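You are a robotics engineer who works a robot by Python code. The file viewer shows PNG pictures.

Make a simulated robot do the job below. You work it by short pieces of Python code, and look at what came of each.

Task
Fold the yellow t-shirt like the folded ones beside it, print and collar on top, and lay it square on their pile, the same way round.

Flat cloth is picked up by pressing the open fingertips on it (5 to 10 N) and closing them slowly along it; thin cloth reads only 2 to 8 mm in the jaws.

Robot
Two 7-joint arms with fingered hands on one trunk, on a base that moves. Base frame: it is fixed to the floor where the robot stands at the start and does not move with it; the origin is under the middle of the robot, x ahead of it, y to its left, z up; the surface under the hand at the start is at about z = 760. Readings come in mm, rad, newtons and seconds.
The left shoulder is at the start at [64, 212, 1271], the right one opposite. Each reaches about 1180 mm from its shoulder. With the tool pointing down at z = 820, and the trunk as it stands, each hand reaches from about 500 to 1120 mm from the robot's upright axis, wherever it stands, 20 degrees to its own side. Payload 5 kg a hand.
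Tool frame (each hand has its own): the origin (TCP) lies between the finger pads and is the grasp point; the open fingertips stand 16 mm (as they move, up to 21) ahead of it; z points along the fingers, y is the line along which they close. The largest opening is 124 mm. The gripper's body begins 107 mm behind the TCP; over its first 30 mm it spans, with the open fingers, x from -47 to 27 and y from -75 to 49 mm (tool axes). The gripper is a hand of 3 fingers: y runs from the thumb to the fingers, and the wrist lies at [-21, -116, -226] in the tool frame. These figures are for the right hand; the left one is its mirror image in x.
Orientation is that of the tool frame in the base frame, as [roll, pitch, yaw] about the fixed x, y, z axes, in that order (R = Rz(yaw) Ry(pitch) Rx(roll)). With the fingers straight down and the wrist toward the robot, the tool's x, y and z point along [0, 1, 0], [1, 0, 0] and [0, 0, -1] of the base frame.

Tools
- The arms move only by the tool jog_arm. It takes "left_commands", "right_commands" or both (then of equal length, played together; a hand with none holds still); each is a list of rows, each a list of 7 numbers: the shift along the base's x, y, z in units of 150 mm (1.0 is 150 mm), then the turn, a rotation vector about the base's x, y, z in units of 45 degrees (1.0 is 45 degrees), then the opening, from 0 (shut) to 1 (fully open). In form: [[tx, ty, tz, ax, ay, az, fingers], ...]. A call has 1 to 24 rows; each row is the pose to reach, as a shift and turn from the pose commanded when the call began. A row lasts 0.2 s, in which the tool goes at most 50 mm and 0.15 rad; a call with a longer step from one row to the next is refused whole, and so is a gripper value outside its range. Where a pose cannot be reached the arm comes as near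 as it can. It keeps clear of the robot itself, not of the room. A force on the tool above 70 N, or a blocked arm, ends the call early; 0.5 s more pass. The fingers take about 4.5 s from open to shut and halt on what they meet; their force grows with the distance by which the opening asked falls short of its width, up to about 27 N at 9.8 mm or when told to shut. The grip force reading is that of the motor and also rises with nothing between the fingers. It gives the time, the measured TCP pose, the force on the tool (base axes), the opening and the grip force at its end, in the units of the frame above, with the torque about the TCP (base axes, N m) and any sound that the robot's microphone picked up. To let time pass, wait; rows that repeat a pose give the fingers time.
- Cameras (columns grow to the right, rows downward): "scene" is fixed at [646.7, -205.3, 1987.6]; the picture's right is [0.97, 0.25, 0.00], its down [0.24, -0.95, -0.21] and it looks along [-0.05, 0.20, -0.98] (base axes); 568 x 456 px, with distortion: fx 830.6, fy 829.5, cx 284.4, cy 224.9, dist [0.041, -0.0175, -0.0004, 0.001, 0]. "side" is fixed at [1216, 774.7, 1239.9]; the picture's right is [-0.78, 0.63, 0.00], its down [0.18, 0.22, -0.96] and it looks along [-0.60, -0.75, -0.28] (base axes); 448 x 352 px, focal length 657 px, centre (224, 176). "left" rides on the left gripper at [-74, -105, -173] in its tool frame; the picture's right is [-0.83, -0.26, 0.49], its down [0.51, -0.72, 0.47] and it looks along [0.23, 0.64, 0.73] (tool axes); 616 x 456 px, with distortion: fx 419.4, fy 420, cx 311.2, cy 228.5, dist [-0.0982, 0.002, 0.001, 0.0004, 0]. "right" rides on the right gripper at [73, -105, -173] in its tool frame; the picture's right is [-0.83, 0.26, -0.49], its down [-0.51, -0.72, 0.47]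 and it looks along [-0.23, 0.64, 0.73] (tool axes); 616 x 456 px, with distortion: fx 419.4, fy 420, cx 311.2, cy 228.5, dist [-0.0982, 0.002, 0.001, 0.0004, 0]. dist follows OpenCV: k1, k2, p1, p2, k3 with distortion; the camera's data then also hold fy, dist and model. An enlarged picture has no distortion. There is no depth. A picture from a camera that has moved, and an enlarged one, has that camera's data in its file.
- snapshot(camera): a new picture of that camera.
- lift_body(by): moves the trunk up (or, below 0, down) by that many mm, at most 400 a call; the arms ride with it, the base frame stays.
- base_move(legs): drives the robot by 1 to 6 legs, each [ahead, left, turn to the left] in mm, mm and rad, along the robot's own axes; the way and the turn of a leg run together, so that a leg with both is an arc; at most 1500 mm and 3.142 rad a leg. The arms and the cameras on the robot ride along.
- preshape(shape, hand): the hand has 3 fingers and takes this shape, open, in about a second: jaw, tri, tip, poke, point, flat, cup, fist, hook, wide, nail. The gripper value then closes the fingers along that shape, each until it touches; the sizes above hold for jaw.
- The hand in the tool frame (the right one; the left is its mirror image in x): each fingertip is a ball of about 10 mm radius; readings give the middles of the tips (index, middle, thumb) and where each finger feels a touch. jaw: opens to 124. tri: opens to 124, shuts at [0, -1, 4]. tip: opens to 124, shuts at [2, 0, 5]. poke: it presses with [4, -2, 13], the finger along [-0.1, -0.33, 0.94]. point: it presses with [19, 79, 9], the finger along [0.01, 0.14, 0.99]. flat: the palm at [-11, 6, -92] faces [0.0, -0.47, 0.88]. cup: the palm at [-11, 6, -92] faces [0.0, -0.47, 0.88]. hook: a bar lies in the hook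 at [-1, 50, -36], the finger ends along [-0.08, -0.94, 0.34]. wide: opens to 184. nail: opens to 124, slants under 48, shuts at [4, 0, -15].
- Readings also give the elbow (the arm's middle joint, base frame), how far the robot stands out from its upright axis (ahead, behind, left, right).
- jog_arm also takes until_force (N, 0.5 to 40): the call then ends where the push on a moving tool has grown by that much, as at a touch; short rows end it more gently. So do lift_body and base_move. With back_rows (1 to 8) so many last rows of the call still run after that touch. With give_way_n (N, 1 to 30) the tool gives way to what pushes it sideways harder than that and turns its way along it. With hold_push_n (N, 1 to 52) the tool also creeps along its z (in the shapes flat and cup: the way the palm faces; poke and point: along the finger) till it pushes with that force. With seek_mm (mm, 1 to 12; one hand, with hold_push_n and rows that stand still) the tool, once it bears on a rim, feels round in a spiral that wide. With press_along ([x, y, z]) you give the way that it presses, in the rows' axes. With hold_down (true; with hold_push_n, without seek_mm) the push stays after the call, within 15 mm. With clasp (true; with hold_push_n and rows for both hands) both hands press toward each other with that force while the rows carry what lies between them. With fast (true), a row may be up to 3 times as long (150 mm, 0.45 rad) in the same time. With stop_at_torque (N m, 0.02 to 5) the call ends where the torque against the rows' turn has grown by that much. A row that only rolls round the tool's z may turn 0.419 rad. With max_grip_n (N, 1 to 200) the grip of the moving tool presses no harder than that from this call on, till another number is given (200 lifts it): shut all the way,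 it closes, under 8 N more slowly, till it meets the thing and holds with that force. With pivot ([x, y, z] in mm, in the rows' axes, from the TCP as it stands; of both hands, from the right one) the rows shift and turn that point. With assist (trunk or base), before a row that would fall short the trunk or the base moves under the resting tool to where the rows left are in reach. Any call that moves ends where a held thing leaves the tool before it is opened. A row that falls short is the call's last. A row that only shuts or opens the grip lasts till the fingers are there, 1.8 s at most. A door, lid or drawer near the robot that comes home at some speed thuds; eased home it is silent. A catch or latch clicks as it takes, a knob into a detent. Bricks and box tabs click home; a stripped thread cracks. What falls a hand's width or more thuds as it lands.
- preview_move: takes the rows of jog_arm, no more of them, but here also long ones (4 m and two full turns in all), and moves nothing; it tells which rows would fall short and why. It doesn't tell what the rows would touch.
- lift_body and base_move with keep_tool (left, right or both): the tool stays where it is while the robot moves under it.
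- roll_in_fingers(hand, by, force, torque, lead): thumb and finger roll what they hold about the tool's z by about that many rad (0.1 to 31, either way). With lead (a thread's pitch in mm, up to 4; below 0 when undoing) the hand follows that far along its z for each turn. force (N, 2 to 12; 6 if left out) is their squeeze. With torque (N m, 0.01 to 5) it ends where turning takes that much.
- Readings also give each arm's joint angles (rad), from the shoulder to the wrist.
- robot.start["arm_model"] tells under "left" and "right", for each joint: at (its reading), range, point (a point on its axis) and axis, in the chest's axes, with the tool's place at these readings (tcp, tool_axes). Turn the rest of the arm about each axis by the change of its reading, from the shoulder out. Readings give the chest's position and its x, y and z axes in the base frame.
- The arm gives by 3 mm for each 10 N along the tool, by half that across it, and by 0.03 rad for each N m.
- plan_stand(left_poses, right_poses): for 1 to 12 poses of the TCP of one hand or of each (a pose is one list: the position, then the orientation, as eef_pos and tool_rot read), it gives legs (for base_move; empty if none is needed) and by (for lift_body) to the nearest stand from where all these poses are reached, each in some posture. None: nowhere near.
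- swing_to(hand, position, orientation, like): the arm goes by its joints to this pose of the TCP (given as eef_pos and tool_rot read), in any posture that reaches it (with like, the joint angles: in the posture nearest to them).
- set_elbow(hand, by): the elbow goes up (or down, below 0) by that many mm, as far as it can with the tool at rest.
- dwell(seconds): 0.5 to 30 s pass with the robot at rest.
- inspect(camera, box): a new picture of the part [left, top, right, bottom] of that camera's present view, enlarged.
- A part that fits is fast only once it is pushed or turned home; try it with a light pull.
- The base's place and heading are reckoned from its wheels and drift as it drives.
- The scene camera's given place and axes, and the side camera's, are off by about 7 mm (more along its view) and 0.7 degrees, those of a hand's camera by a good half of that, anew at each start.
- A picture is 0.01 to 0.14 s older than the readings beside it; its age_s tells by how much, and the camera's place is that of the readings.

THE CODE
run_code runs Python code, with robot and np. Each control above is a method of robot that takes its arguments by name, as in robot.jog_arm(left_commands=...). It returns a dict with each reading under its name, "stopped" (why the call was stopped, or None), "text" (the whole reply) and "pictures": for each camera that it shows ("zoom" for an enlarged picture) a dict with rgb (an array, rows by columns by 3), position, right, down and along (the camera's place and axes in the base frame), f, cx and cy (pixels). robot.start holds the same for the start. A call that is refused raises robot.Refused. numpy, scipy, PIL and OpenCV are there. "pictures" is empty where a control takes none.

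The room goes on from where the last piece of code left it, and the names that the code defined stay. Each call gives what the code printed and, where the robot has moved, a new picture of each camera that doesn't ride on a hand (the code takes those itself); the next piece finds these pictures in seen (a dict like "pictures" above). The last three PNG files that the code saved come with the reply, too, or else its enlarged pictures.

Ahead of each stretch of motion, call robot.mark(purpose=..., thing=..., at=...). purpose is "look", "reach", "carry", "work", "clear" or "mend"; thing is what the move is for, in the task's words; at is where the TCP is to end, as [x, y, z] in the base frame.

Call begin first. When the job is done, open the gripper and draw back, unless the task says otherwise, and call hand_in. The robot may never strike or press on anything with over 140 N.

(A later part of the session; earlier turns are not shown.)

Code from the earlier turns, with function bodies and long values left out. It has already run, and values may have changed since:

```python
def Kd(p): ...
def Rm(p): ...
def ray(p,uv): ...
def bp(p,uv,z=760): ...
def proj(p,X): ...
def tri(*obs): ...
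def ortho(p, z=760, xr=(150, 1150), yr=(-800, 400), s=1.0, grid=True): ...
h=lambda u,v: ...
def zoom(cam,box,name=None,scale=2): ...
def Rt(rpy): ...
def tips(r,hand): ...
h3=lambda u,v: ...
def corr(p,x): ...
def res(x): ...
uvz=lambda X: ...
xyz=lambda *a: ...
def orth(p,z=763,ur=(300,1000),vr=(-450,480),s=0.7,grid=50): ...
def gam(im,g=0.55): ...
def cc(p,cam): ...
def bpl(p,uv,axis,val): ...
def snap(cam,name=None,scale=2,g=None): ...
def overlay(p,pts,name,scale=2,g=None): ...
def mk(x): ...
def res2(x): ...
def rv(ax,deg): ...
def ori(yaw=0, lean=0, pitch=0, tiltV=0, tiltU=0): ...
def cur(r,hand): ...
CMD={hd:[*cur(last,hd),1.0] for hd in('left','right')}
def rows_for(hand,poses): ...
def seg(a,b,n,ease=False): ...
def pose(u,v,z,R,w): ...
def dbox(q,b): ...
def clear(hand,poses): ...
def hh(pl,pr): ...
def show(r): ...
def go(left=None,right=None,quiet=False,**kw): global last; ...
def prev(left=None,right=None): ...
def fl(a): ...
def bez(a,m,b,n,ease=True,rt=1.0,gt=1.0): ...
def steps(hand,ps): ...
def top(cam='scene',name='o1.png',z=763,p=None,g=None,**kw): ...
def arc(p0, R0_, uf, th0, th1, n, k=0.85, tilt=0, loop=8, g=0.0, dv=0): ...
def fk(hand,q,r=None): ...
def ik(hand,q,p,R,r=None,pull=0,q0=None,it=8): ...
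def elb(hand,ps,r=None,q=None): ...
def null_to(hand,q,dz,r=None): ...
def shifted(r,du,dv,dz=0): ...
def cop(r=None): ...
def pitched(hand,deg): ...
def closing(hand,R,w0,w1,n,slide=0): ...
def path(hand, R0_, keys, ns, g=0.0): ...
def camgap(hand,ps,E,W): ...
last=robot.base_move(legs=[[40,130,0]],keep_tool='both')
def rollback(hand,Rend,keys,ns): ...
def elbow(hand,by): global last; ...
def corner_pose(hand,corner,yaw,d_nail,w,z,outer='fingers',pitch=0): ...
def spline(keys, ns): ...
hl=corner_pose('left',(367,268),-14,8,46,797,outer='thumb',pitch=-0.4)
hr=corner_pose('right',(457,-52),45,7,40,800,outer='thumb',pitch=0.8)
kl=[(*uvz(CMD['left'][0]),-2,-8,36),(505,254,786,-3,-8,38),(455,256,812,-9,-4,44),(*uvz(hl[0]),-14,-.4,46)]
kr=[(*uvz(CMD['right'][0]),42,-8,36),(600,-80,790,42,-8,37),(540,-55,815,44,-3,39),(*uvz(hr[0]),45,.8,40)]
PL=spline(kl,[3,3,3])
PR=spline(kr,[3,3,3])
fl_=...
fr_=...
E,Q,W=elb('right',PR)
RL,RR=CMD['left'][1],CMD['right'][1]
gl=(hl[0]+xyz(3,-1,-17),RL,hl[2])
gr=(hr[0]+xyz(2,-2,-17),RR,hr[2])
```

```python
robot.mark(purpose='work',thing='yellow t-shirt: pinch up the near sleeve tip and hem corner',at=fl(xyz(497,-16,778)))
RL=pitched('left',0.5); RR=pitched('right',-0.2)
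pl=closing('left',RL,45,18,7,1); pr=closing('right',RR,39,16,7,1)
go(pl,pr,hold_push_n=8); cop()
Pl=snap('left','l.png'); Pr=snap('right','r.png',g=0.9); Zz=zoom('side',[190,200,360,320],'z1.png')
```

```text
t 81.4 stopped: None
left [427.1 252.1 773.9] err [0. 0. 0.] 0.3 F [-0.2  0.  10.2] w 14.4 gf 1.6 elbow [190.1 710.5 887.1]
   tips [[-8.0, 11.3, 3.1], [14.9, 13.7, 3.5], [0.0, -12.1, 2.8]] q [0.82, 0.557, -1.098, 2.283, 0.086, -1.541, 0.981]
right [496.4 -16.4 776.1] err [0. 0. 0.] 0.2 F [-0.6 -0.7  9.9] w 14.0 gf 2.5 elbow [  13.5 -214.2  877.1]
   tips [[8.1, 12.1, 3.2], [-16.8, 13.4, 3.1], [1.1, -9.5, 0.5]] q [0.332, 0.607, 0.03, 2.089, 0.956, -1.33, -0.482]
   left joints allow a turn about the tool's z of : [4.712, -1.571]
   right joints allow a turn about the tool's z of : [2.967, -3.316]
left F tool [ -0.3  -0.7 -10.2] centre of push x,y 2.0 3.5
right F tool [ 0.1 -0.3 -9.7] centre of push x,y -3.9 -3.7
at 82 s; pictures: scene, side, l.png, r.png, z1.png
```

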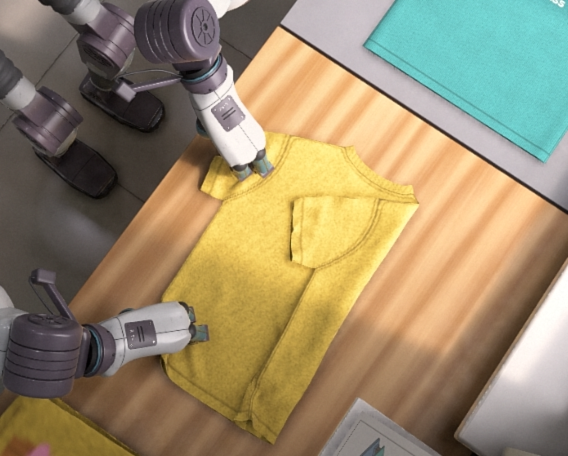

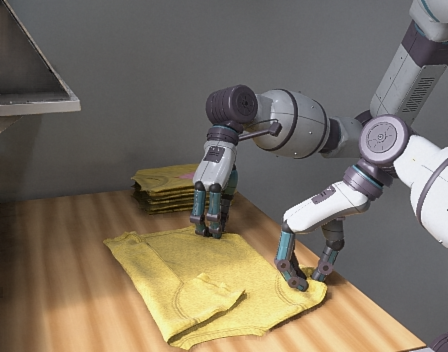

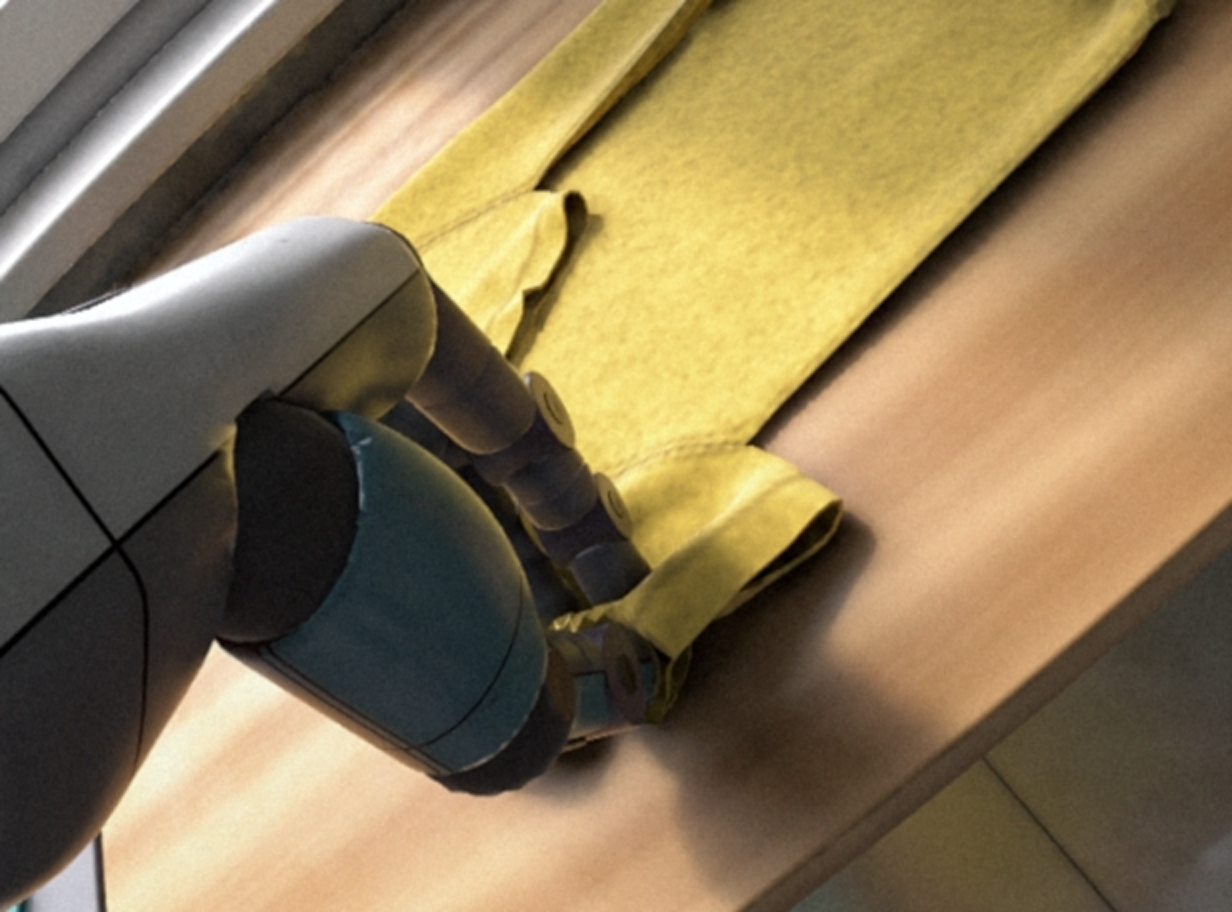

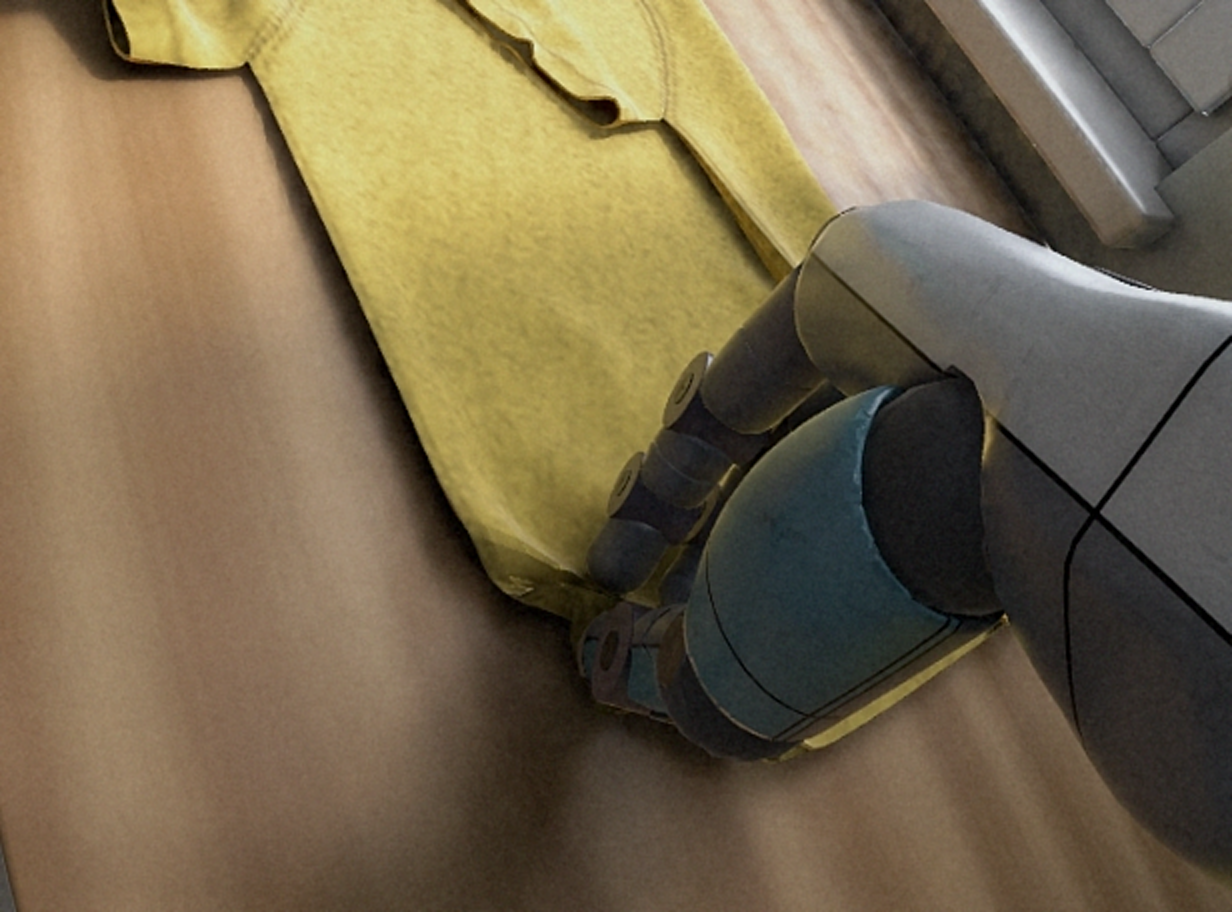

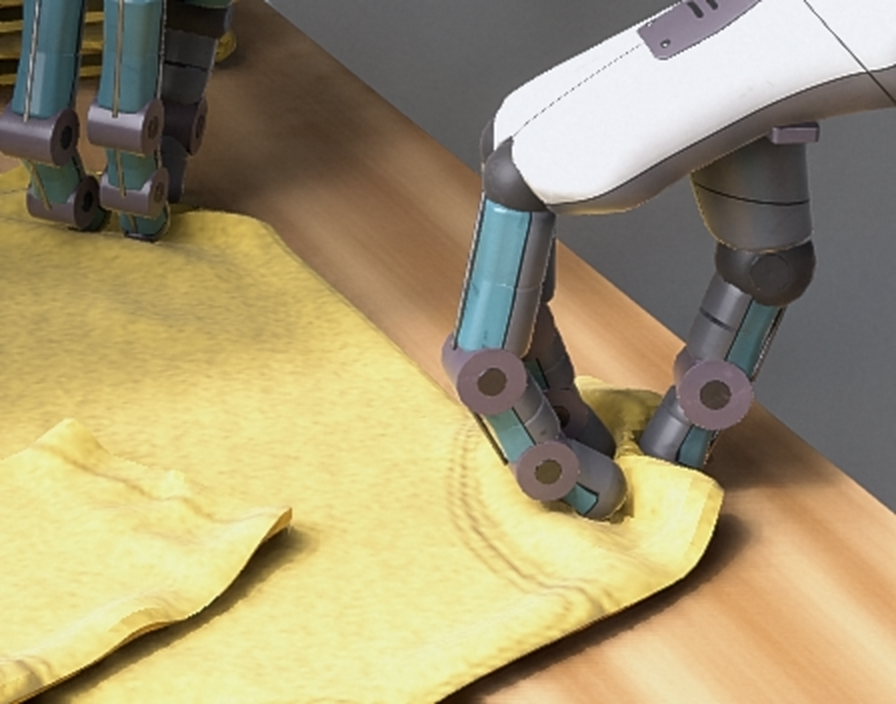

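```python
pl=closing('left',RL,14,0,3); pr=closing('right',RR,14,0,3)
pl+=[pl[-1]]*2; pr+=[pr[-1]]*2
go(pl,pr,hold_push_n=7)
top('scene','o1.png',ur=(330,780),vr=(-150,450),s=0.45)
```

```text
t 83.8 stopped: None
left [427.2 251.8 774.4] err [0. 0. 0.] 0.5 F [-0.3 -0.5  8.2] w 4.6 gf 27.2 elbow [189.  710.1 885.8]
   tips [[-7.0, 10.2, 4.0], [15.1, 6.2, 2.4], [0.7, -7.9, 2.0]] q [0.819, 0.559, -1.096, 2.285, 0.086, -1.539, 0.981]
right [497.2 -16.  776.9] err [0. 0. 0.] 0.3 F [0.6 0.1 9. ] w 6.8 gf 26.7 elbow [  14.7 -214.   877.3]
   tips [[9.0, 11.3, 4.3], [-15.0, 11.8, 3.9], [1.0, -8.3, 2.0]] q [0.333, 0.609, 0.028, 2.089, 0.958, -1.33, -0.48]
   left_mean force : [-0.3, 0.05, 7.27]
   right_mean force : [0.31, -0.12, 7.12]
   left joints allow a turn about the tool's z of : [4.712, -1.571]
   right joints allow a turn about the tool's z of : [2.967, -3.316]
at 84 s; pictures: scene, side, o1.png
```

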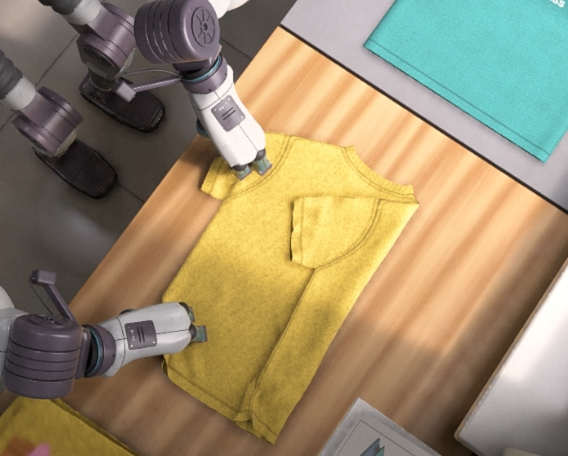

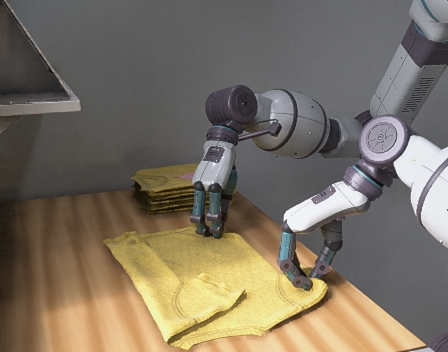

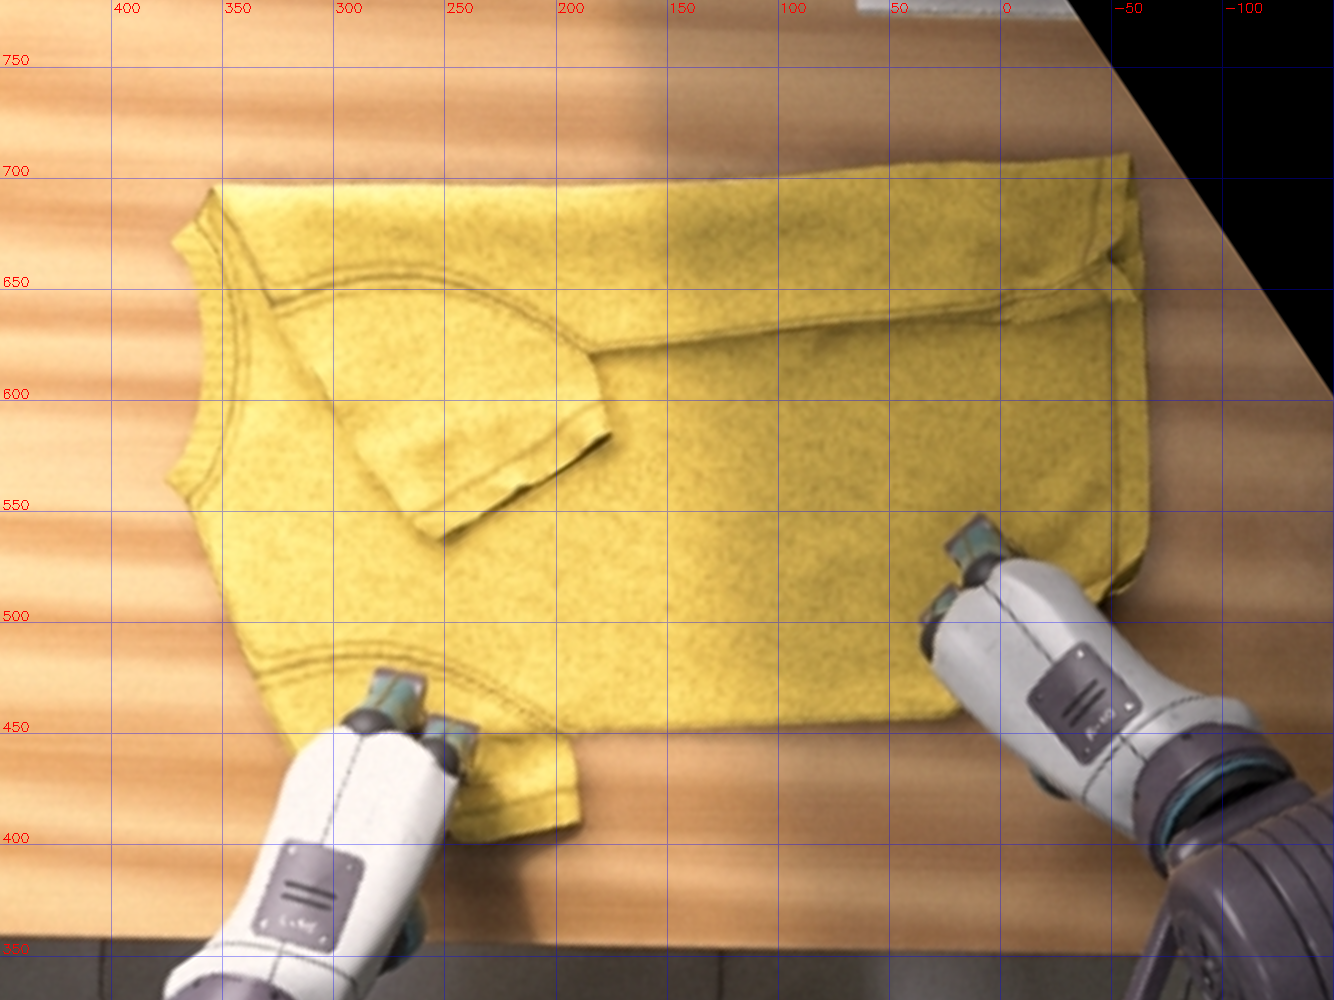

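```python
for hd in('left','right'): CMD[hd][0]=CMD[hd][0]-[0,0,4.5]
kl=[(*uvz(CMD['left'][0]),-14,.1,0),(462,252,828,-8,0,0),(529,253,853,0,-3,0),(582,254,832,7,-7,0),(608,254,799,12,-10,0)]
kr=[(*uvz(CMD['right'][0]),45,.6,0),(511,-16,799,23,0,0),(537,-17,806,0,-2,0),(557,-17,800,-22,-4,0),(568,-17,790,-42,-6,0)]
PL=spline(kl,[4,4,4,3]); PR=spline(kr,[4,4,4,3])
E,Q,W=elb('right',PR); print(E[:,1].min(),steps('left',PL),steps('right',PR),hh(PL,PR))
txt=robot.preview_move(left_commands=rows_for('left',PL),right_commands=rows_for('right',PR))['text']; print(txt)
if 'every row is in reach' in txt and E[:,1].min()>-280:
    robot.mark(purpose='work',thing='yellow t-shirt: fold the near side in',at=fl(PR[-1][0]))
    go(PL,PR)
    Pl=snap('left','l.png'); Pr=snap('right','r.png',g=0.8); top('scene','o1.png',ur=(400,780),vr=(-150,450),s=0.45)
```

```text
-205.98038924296222 (np.float64(19.4), 0.04) (np.float64(9.1), 0.123) 24
every row is in reach
left fingertips at the last pose, as now bent (base frame): [[666.0, 35.0, 794.0], [667.0, 58.0, 796.0], [650.0, 45.0, 799.0]]
right fingertips at the last pose, as now bent (base frame): [[544.0, -206.0, 785.0], [523.0, -219.0, 785.0], [528.0, -194.0, 789.0]]
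t 87.5 stopped: None
left [608.  255.  799.7] err [-0.   1.   0.7] 0.4 F [ 0.2 -0.  -0.1] w 4.2 gf 27.4 elbow [287.4 602.3 896. ]
   tips [[-7.0, 10.2, 4.0], [15.1, 6.2, 2.4], [0.7, -7.9, 2.0]] q [1.009, 0.305, -0.864, 1.862, 0.232, -1.768, 1.084]
right [567.6 -17.1 790.7] err [-0.4 -0.1  0.7] 0.1 F [-0.2 -0.1  0.6] w 2.8 gf 26.8 elbow [104.4 -39.1 810.1]
   tips [[11.0, 10.7, 3.6], [-15.5, 5.8, 2.1], [-0.2, -4.2, 1.1]] q [0.545, 0.215, -0.072, 2.072, -0.175, -1.794, 0.756]
   left joints allow a turn about the tool's z of : [4.189, -0.349]
   right joints allow a turn about the tool's z of : [1.047, -4.538]
at 87 s; pictures: scene, side, l.png, r.png, o1.png
```

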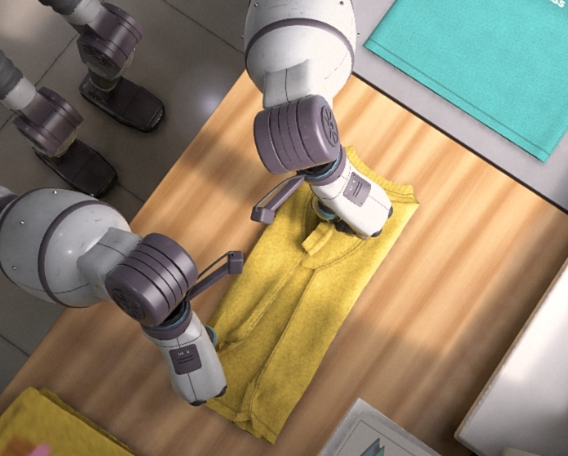

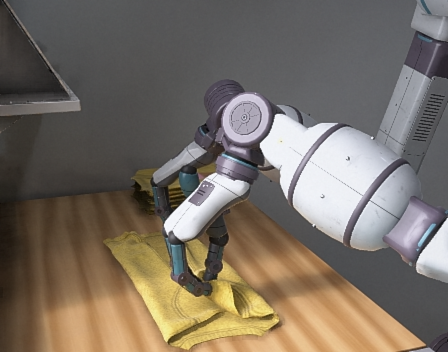

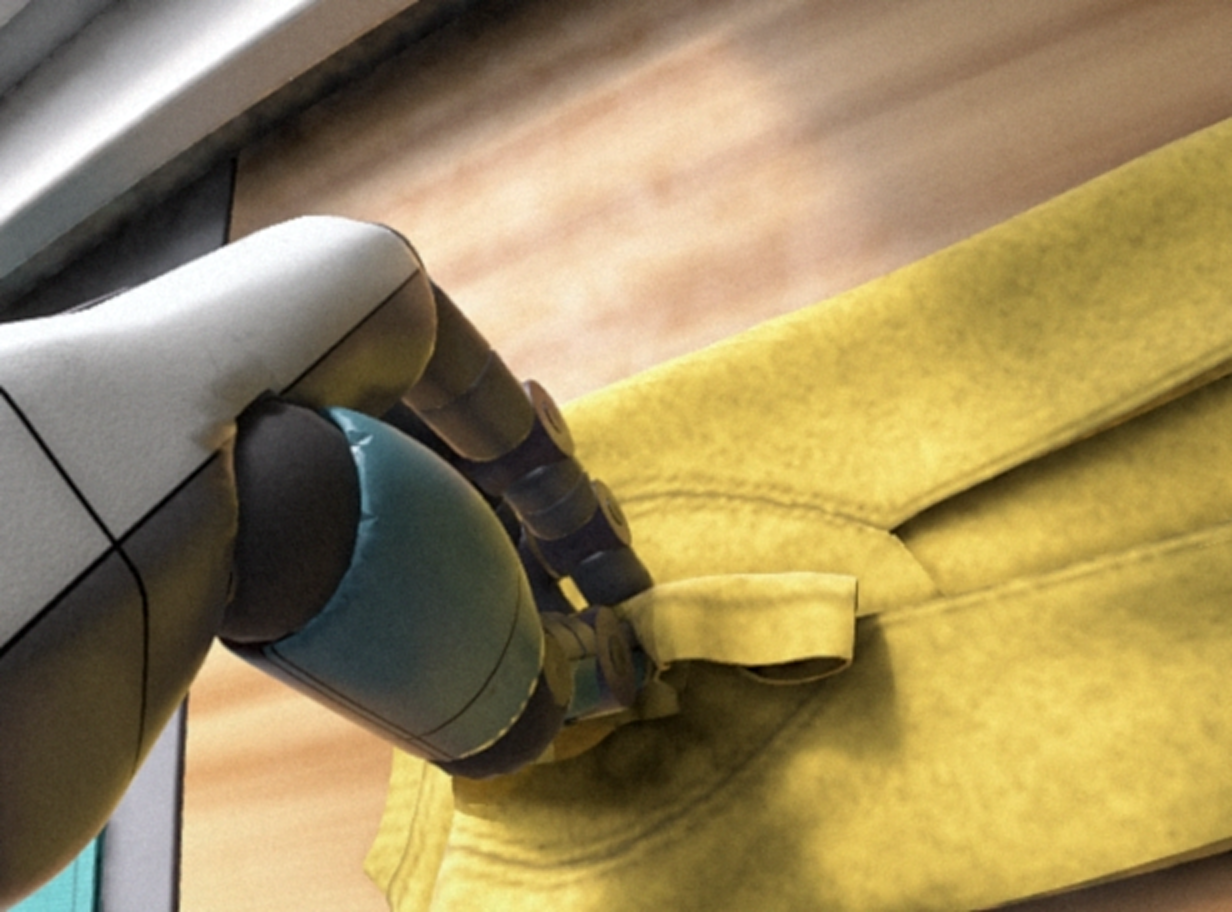

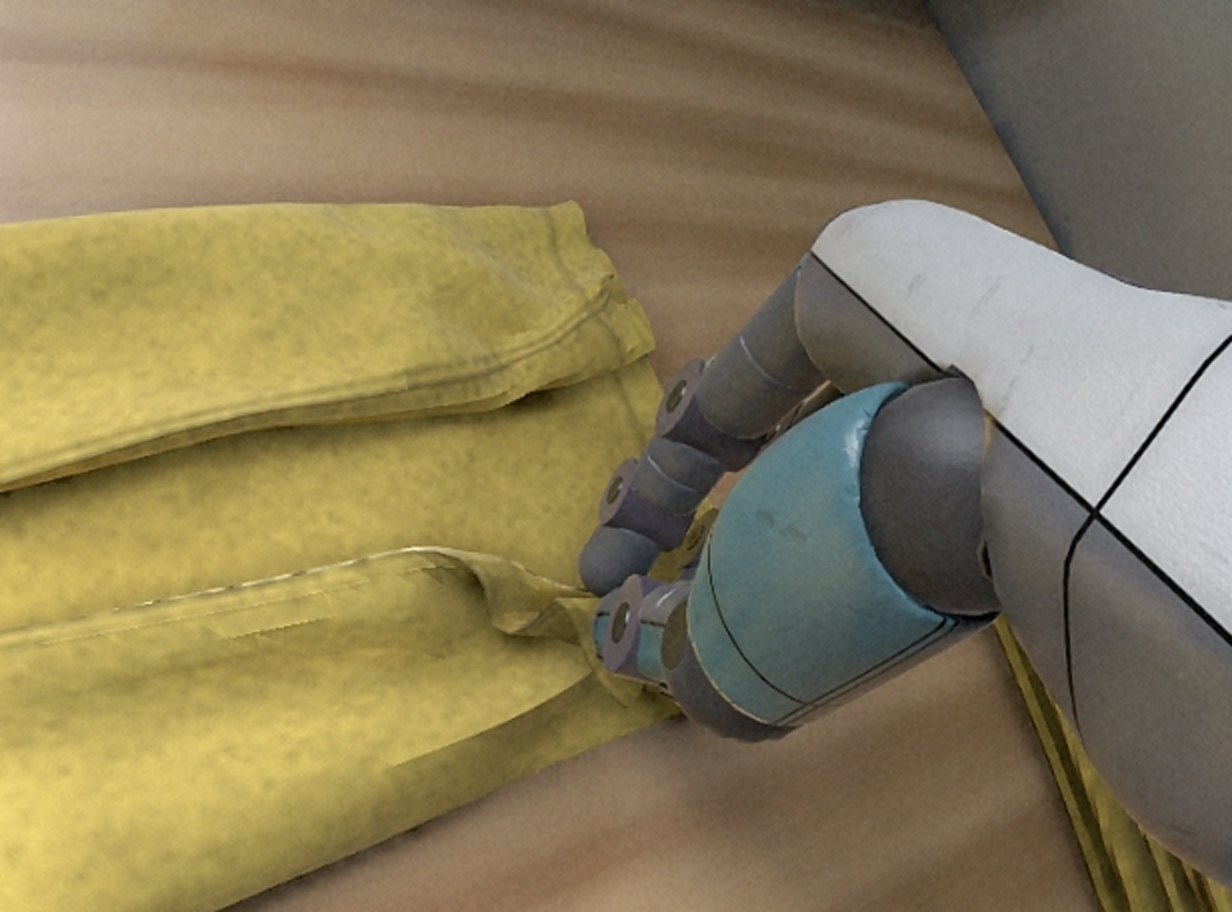

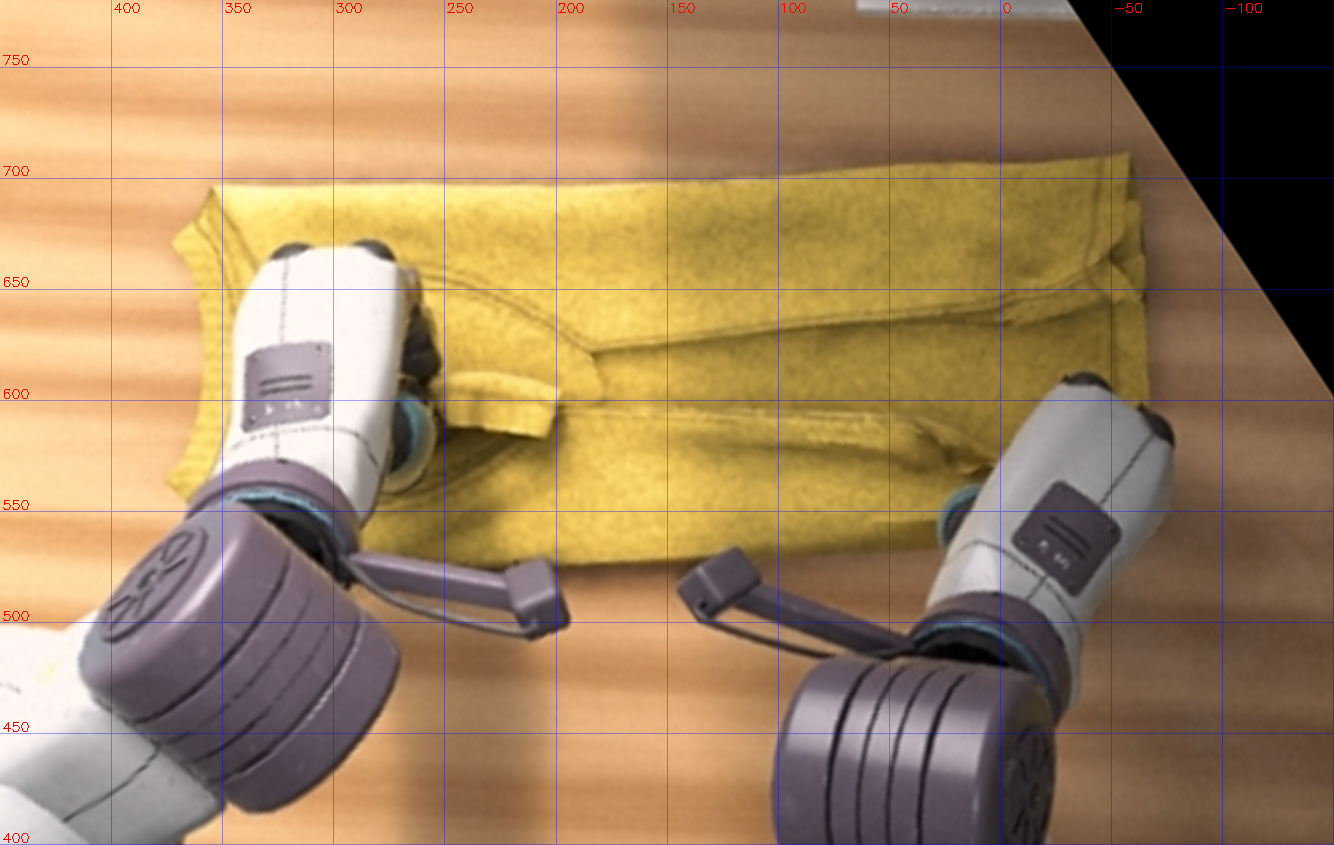

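```python
robot.mark(purpose='work',thing='yellow t-shirt: let go and smooth the near flap',at=fl(xyz(625,-62,791)))
kl=[(*uvz(CMD['left'][0]),12,-10,3),(622,257,794,12,8,28),(712,263,793,10,10,34)]
kr=[(*uvz(CMD['right'][0]),-42,-6,2),(578,-26,791,-42,8,28),(628,-62,790,-40,10,34)]
PL=spline(kl,[6,9]); PR=spline(kr,[6,9])
print(steps('left',PL),steps('right',PR),hh(PL,PR))
go(PL,PR)
Pl=snap('left','l.png'); Pr=snap('right','r.png',g=0.8); top('scene','o1.png',ur=(400,780),vr=(-150,450),s=0.45)
```

```text
(np.float64(14.3), 0.072) (np.float64(9.4), 0.056) -1
t 91.0 stopped: None
left [712.5 263.7 793.7] err [0.5 0.7 0.7] 0.2 F [ 0.1 -0.4  0. ] w 33.0 gf 0.1 elbow [306.1 613.1 914. ]
   tips [[-9.4, 26.1, 4.8], [14.8, 26.3, 4.2], [0.4, -28.1, 4.0]] q [1.072, 0.333, -0.972, 1.731, -0.026, -1.473, 1.129]
right [627.8 -62.3 791.3] err [-0.2 -0.3  1.3] 0.4 F [-0.1 -0.   0.6] w 31.8 gf 0.1 elbow [101.1 -69.8 816.9]
   tips [[9.1, 25.9, 4.2], [-15.9, 26.0, 4.7], [-0.1, -28.1, 4.1]] q [0.538, 0.284, -0.115, 1.998, -0.3, -1.517, 0.806]
   left joints allow a turn about the tool's z of : [4.189, -1.571]
   right joints allow a turn about the tool's z of : [1.396, -4.538]
at 91 s; pictures: scene, side, l.png, r.png, o1.png
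```

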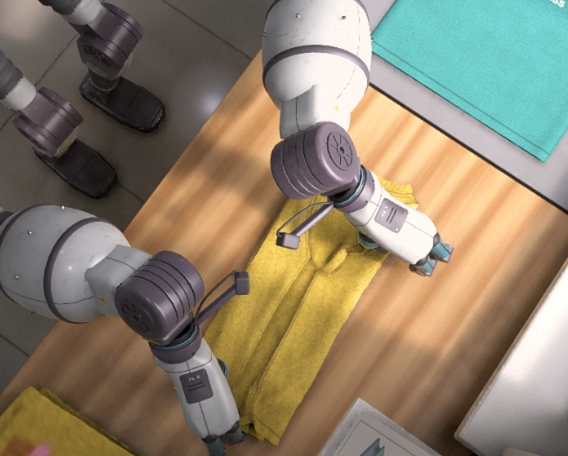

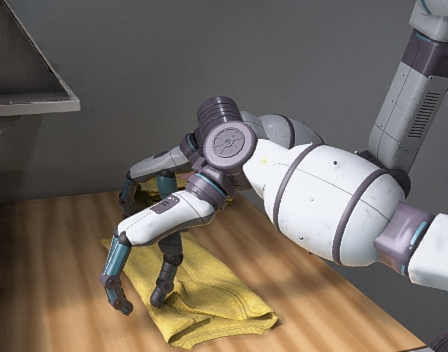

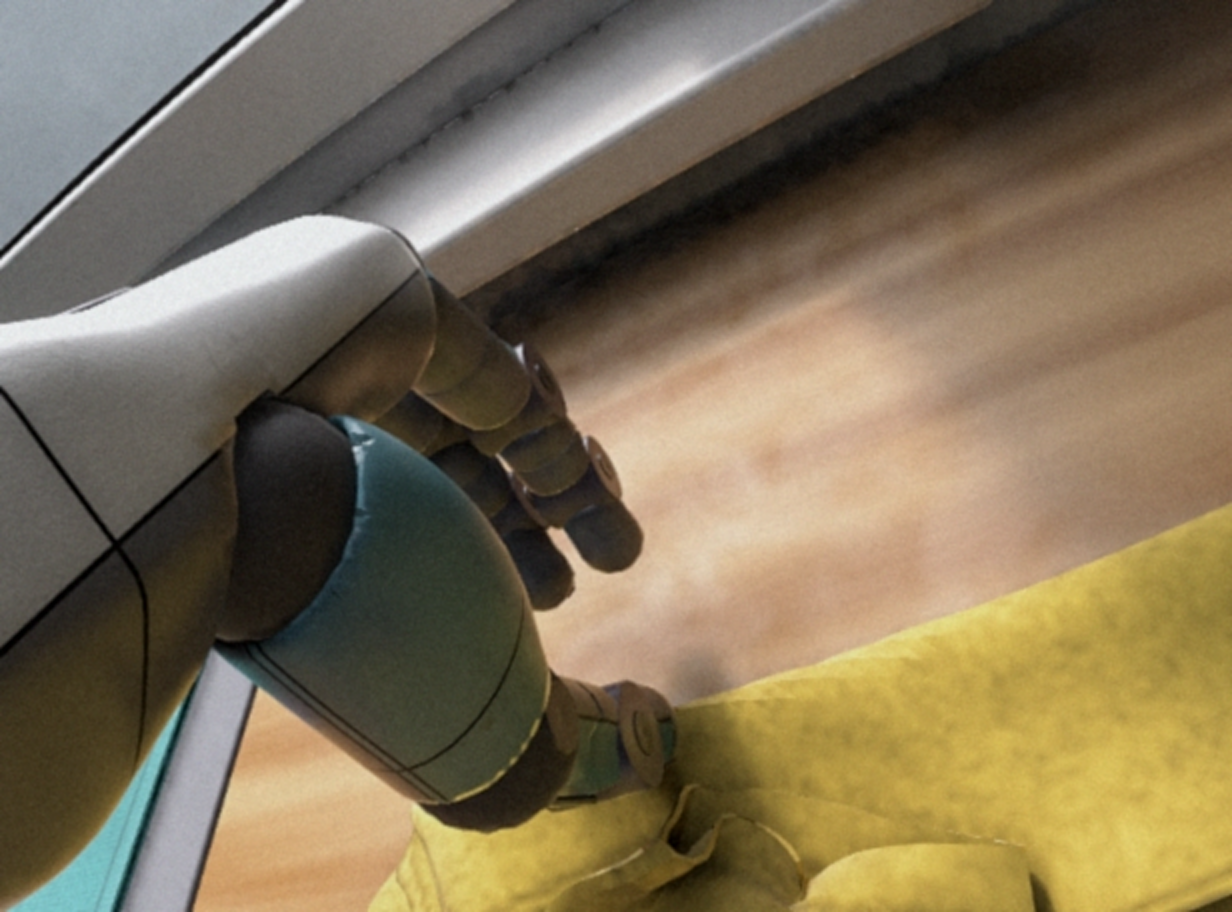

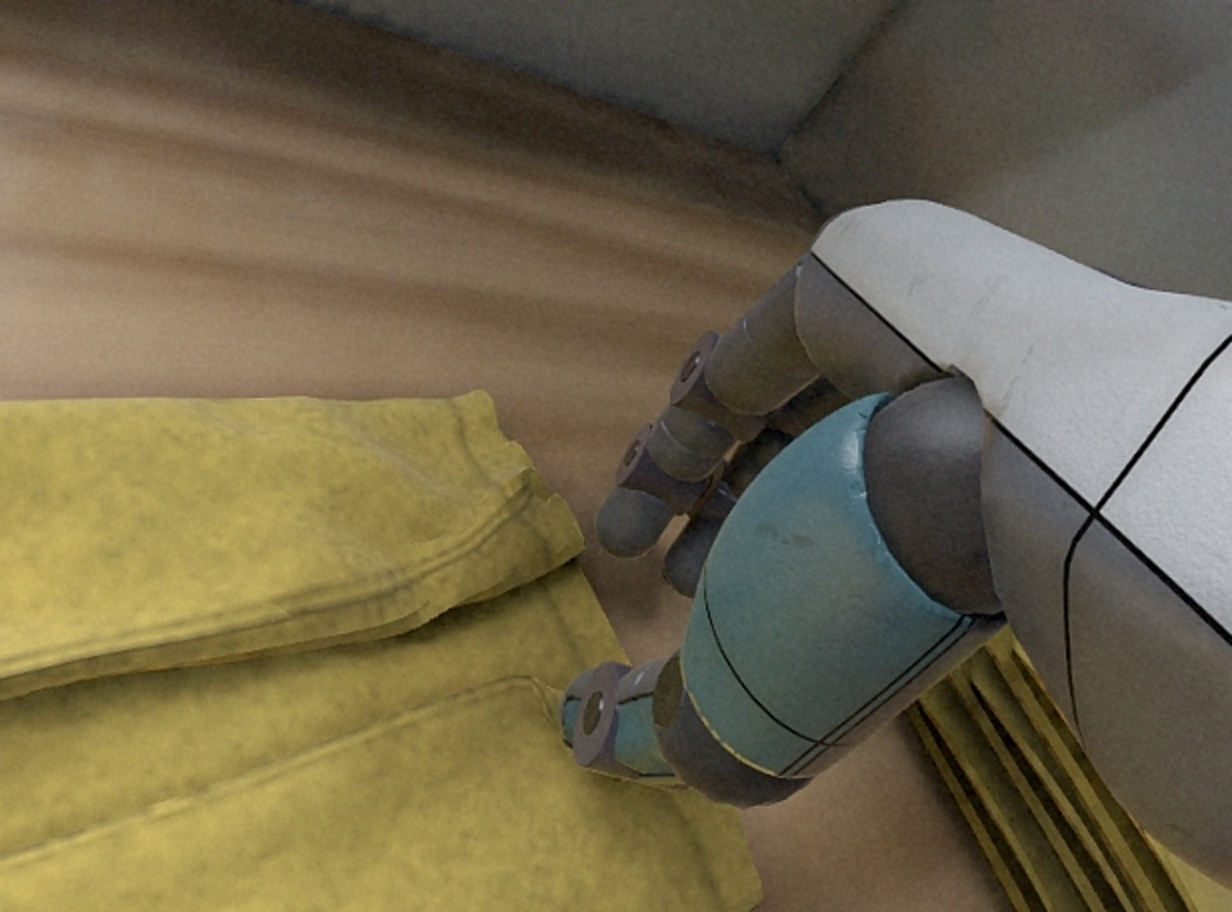

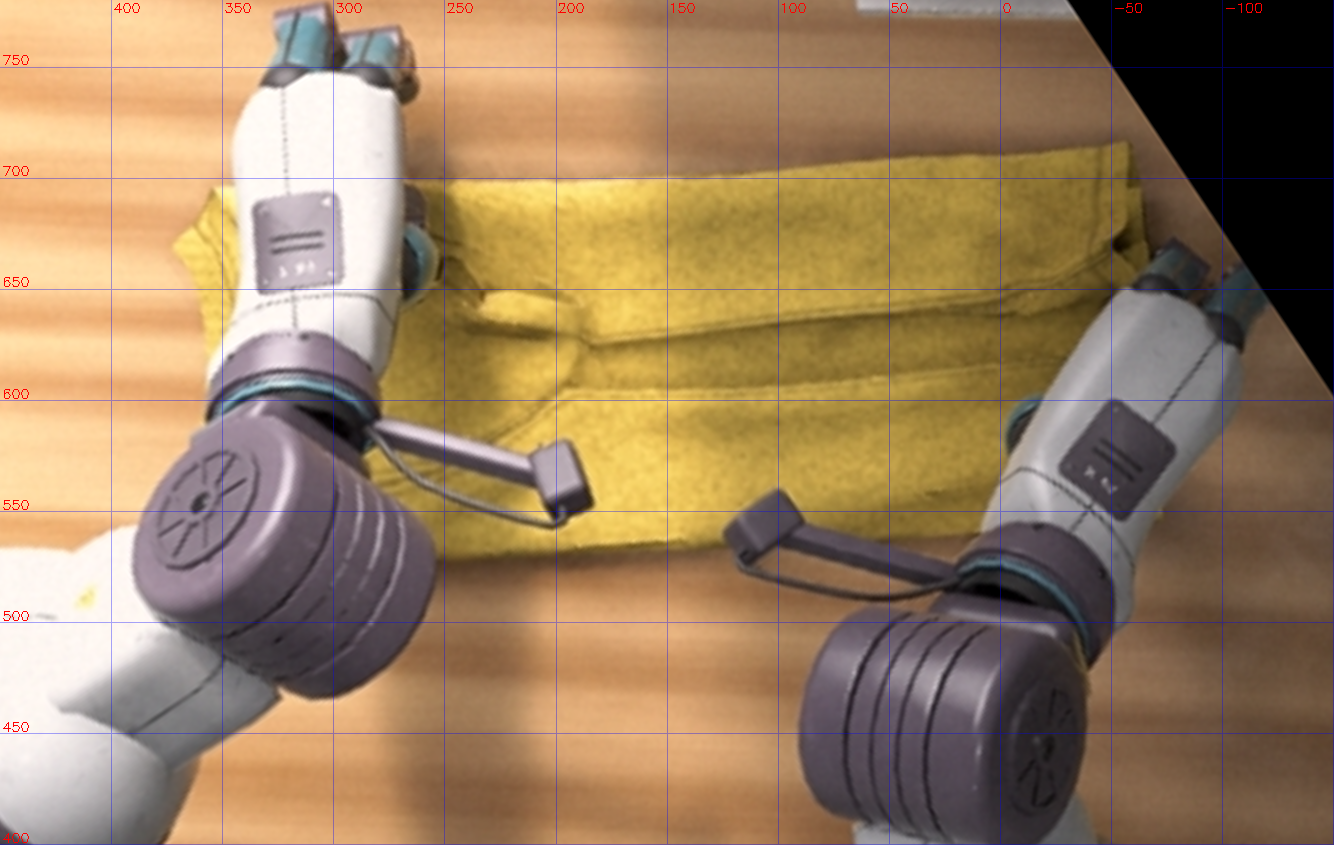

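```python
np.set_printoptions(precision=2)
def lin(keys,ns): return spline(keys,ns)
kl=[(*uvz(CMD['left'][0]),10,10,34),(715,230,850,-5,6,40),(690,90,860,-55,2,50),(672,-22,805,-78,0,52),(672,-22,785,-78,0,52),(670,40,880,-82,4,0),(664,150,920,-90,12,0),(660,260,880,-97,20,0),(657,318,812,-100,26,0),(657,400,805,-100,-6,30)]
kr=[(*uvz(CMD['right'][0]),-40,10,34),(625,-85,825,-15,6,40),(600,-60,835,35,2,50),(585,-25,805,75,0,52),(585,-25,785,75,0,52),(583,37,880,82,-2,0),(577,147,920,90,-6,0),(573,257,880,97,-10,0),(570,315,812,100,-14,0),(570,397,805,100,8,30)]
ns=[4,7,7,2,5,5,5,4,8]
PL=lin(kl,ns); PR=lin(kr,ns); idx=np.cumsum(ns)-1
for hd,ps in(('left',PL),('right',PR)):
    E,Q,W=elb(hd,ps); cg=camgap(hd,ps,E,W); print(hd,clear(hd,ps),steps(hd,ps))
    for i in idx: print('  ',E[i].round(),W[i].round(),Q[i],cg[i])
    if hd=='left': qL=Q[-1]
print([hh([PL[i]],[PR[i]]) for i in range(0,len(PL),2)])
k2=[(657,400,805,-100,-6,30),(630,300,860,-92,0,50),(615,180,800,-88,0,50),(615,190,1000,-88,0,0),(620,-60,1030,-40,0,0),(620,-255,1000,3,0,0),(520,-258,900,3,15,0),(420,-262,850,3,30,0),(340,-265,850,3,-6,30)]
ns2=[4,4,5,8,8,5,5,6]; P2=lin(k2,ns2); E,Q,W=elb('left',P2,q=qL); cg=camgap('left',P2,E,W); print(clear('left',P2))
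for i in np.cumsum(ns2)-1: print('  ',E[i].round(),W[i].round(),Q[i],cg[i])
np.set_printoptions(precision=1)
```

```text
left {'shelf': 27, 'table': 43} (np.float64(29.6), 0.146)
   [339. 617. 946.] [ 579.  263. 1062.] [ 1.17  0.34 -0.95  1.76  0.23 -1.43  0.89] 109
   [ 399.  568. 1000.] [ 637.  204. 1081.] [ 1.35  0.24 -1.08  1.54  0.85 -1.13  0.11] 109
   [ 416.  459. 1012.] [ 669.   96. 1030.] [ 1.4   0.01 -1.16  1.2   1.1  -1.06 -0.39] 105
   [ 411.  456. 1005.] [ 669.   96. 1010.] [ 1.38  0.01 -1.17  1.18  1.1  -1.03 -0.41] 105
   [ 421.  530. 1023.] [ 673.  173. 1097.] [ 1.42  0.16 -1.09  1.4   1.22 -1.13 -0.44] 102
   [ 392.  627. 1015.] [ 685.  310. 1116.] [ 1.36  0.36 -0.95  1.54  1.48 -1.18 -0.71] 92
   [342. 689. 989.] [ 704.  442. 1052.] [ 1.23  0.5  -0.83  1.49  1.74 -1.25 -1.09] 77
   [311. 700. 964.] [713. 514. 964.] [ 1.14  0.52 -0.77  1.34  1.88 -1.32 -1.37] 70
   [ 333.  743. 1025.] [ 694.  487. 1041.] [ 1.29  0.63 -0.98  1.51  1.49 -1.39 -1.08] 68
right {'table': 43, 'pile': 69} (np.float64(29.6), 0.132)
   [  93. -159.  852.] [ 486.  -70. 1037.] [ 0.53  0.48 -0.03  2.04  0.2  -1.41  0.47] 109
   [ 103. -262.  926.] [ 511. -148. 1056.] [ 0.58  0.75 -0.09  1.94  0.99 -1.27 -0.27] 103
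   [ 158. -262.  946.] [ 576. -142. 1030.] [ 0.74  0.76 -0.28  1.75  1.36 -1.43 -0.94] 69
   [ 154. -259.  941.] [ 576. -142. 1010.] [ 0.73  0.75 -0.29  1.73  1.34 -1.41 -0.96] 70
   [ 211. -246.  958.] [ 589.  -73. 1109.] [ 0.89  0.72 -0.36  1.85  1.36 -1.58 -0.83] 63
   [ 283. -185.  959.] [ 598.   55. 1156.] [ 1.06  0.58 -0.53  1.9   1.29 -1.7  -0.72] 63
   [ 323. -107.  944.] [ 603.  185. 1122.] [ 1.12  0.41 -0.71  1.82  1.16 -1.7  -0.72] 64
   [327. -61. 928.] [ 601.  262. 1059.] [ 1.11  0.31 -0.84  1.72  1.03 -1.65 -0.76] 65
   [296. -25. 893.] [ 616.  257. 1012.] [ 1.01  0.23 -0.72  1.63  1.2  -1.43 -0.91] 71
[62, 100, 127, 149, 134, 78, 36, 17, 12, 12, 13, 12, 12, 12, 13, 16, 19, 23, 25, 27, 26, 22, 17, 7]
{'shelf': 68, 'wallR': 10, 'table': 58, 'pile': 31}
   [ 342.  720. 1015.] [ 655.  415. 1085.] [ 1.29  0.58 -0.95  1.67  1.45 -1.3  -0.78] 83
   [358. 641. 977.] [ 632.  297. 1025.] [ 1.25  0.4  -1.05  1.6   1.25 -1.19 -0.62] 95
   [ 409.  651. 1058.] [ 632.  307. 1225.] [ 1.46  0.41 -0.95  1.75  1.39 -1.41 -0.42] 94
   [ 453.  431. 1089.] [ 545.   31. 1256.] [ 1.57 -0.05 -1.13  1.58  0.7  -1.49  0.65] 109
   [ 364.  176. 1162.] [ 503. -240. 1226.] [ 1.66 -0.63 -1.2   0.8   0.34 -1.6   1.29] 109
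   [ 342.  197. 1072.] [ 349. -246. 1088.] [ 1.45 -0.57 -1.53  1.09  0.09 -1.7   1.57] 109
   [ 298.  179. 1035.] [ 206. -252.  987.] [ 1.33 -0.62 -1.82  1.15 -0.11 -1.85  1.77] 109
   [ 282.  186. 1008.] [ 247. -248. 1086.] [ 1.21 -0.6  -1.49  1.24  0.21 -1.87  1.61] 109
at 91 s; pictures: none, as the robot has not moved
```

```python
kl=[(*uvz(CMD['left'][0]),10,10,34),(725,235,845,-3,6,40),(695,95,860,-52,2,50),(680,-17,806,-80,-.2,52)]
kr=[(*uvz(CMD['right'][0]),-40,10,34),(628,-85,822,-15,6,40),(598,-58,835,33,2,50),(578,-20,809,76,.5,52)]
PL=spline(kl,[4,8,6]); PR=spline(kr,[4,8,6])
E,Q,W=elb('right',PR); print(E[:,1].min(),steps('left',PL),steps('right',PR),hh(PL,PR),clear('left',PL),clear('right',PR))
txt=robot.preview_move(left_commands=rows_for('left',PL),right_commands=rows_for('right',PR))['text']; print(txt)
if 'every row is in reach' in txt and E[:,1].min()>-282 and max(steps('left',PL)[1],steps('right',PR)[1])<0.15 and hh(PL,PR)>10:
    robot.mark(purpose='reach',thing='yellow t-shirt: hem',at=fl(PR[-1][0]))
    go(PL,PR)
    Pl=snap('left'); Pr=snap('right')
    for hd,p,nm in(('left',Pl,'a1.png'),('right',Pr,'a2.png')):
        T=tips(last,hd); print(hd,uvz(T)); Td=T.copy(); Td[:,2]=766 if hd=='left' else 769
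        overlay(cc(p,hd),np.vstack([T,Td]),nm,g=0.8)
    top('scene','o1.png',ur=(400,780),vr=(-150,450),s=0.45)
```

```text
-270.35471899384925 (np.float64(23.5), 0.12) (np.float64(13.3), 0.133) 24 {'shelf': 19, 'table': 64} {'table': 56, 'pile': 69}
every row is in reach
left fingertips at the last pose, as now bent (base frame): [[625.0, -261.0, 802.0], [649.0, -265.0, 802.0], [642.0, -209.0, 803.0]]
right fingertips at the last pose, as now bent (base frame): [[546.0, -181.0, 805.0], [567.0, -194.0, 805.0], [525.0, -230.0, 805.0]]
t 95.1 stopped: None
left [680.6 -16.3 806.3] err [0.6 0.7 0.3] 0.3 F [0.2 0.1 0.2] w 50.4 gf 0.0 elbow [ 417.3  455.8 1014.1]
   tips [[-9.0, 35.0, 5.5], [15.6, 34.7, 4.6], [0.1, -35.6, 4.6]] q [1.4, 0.009, -1.141, 1.171, 1.134, -1.077, -0.461]
right [578.3 -20.1 809.3] err [ 0.3 -0.1  0.3] 0.3 F [ 0.3 -0.3  0.3] w 52.0 gf 0.2 elbow [ 154.1 -266.3  947.9]
   tips [[8.4, 36.1, 5.2], [-16.6, 36.1, 4.1], [0.0, -35.9, 3.8]] q [0.735, 0.771, -0.278, 1.775, 1.379, -1.431, -0.944]
   left joints allow a turn about the tool's z of : [1.047, -1.222]
   right joints allow a turn about the tool's z of : [2.618, -1.745]
left [[677.9 -52.3 800.8]
 [702.  -47.7 801.6]
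 [674.4  18.8 801.7]]
right [[578.8  17.  804.6]
 [603.1  11.  805.7]
 [569.6 -54.9 805. ]]
at 95 s; pictures: scene, side, a1.png, a2.png, o1.png
```

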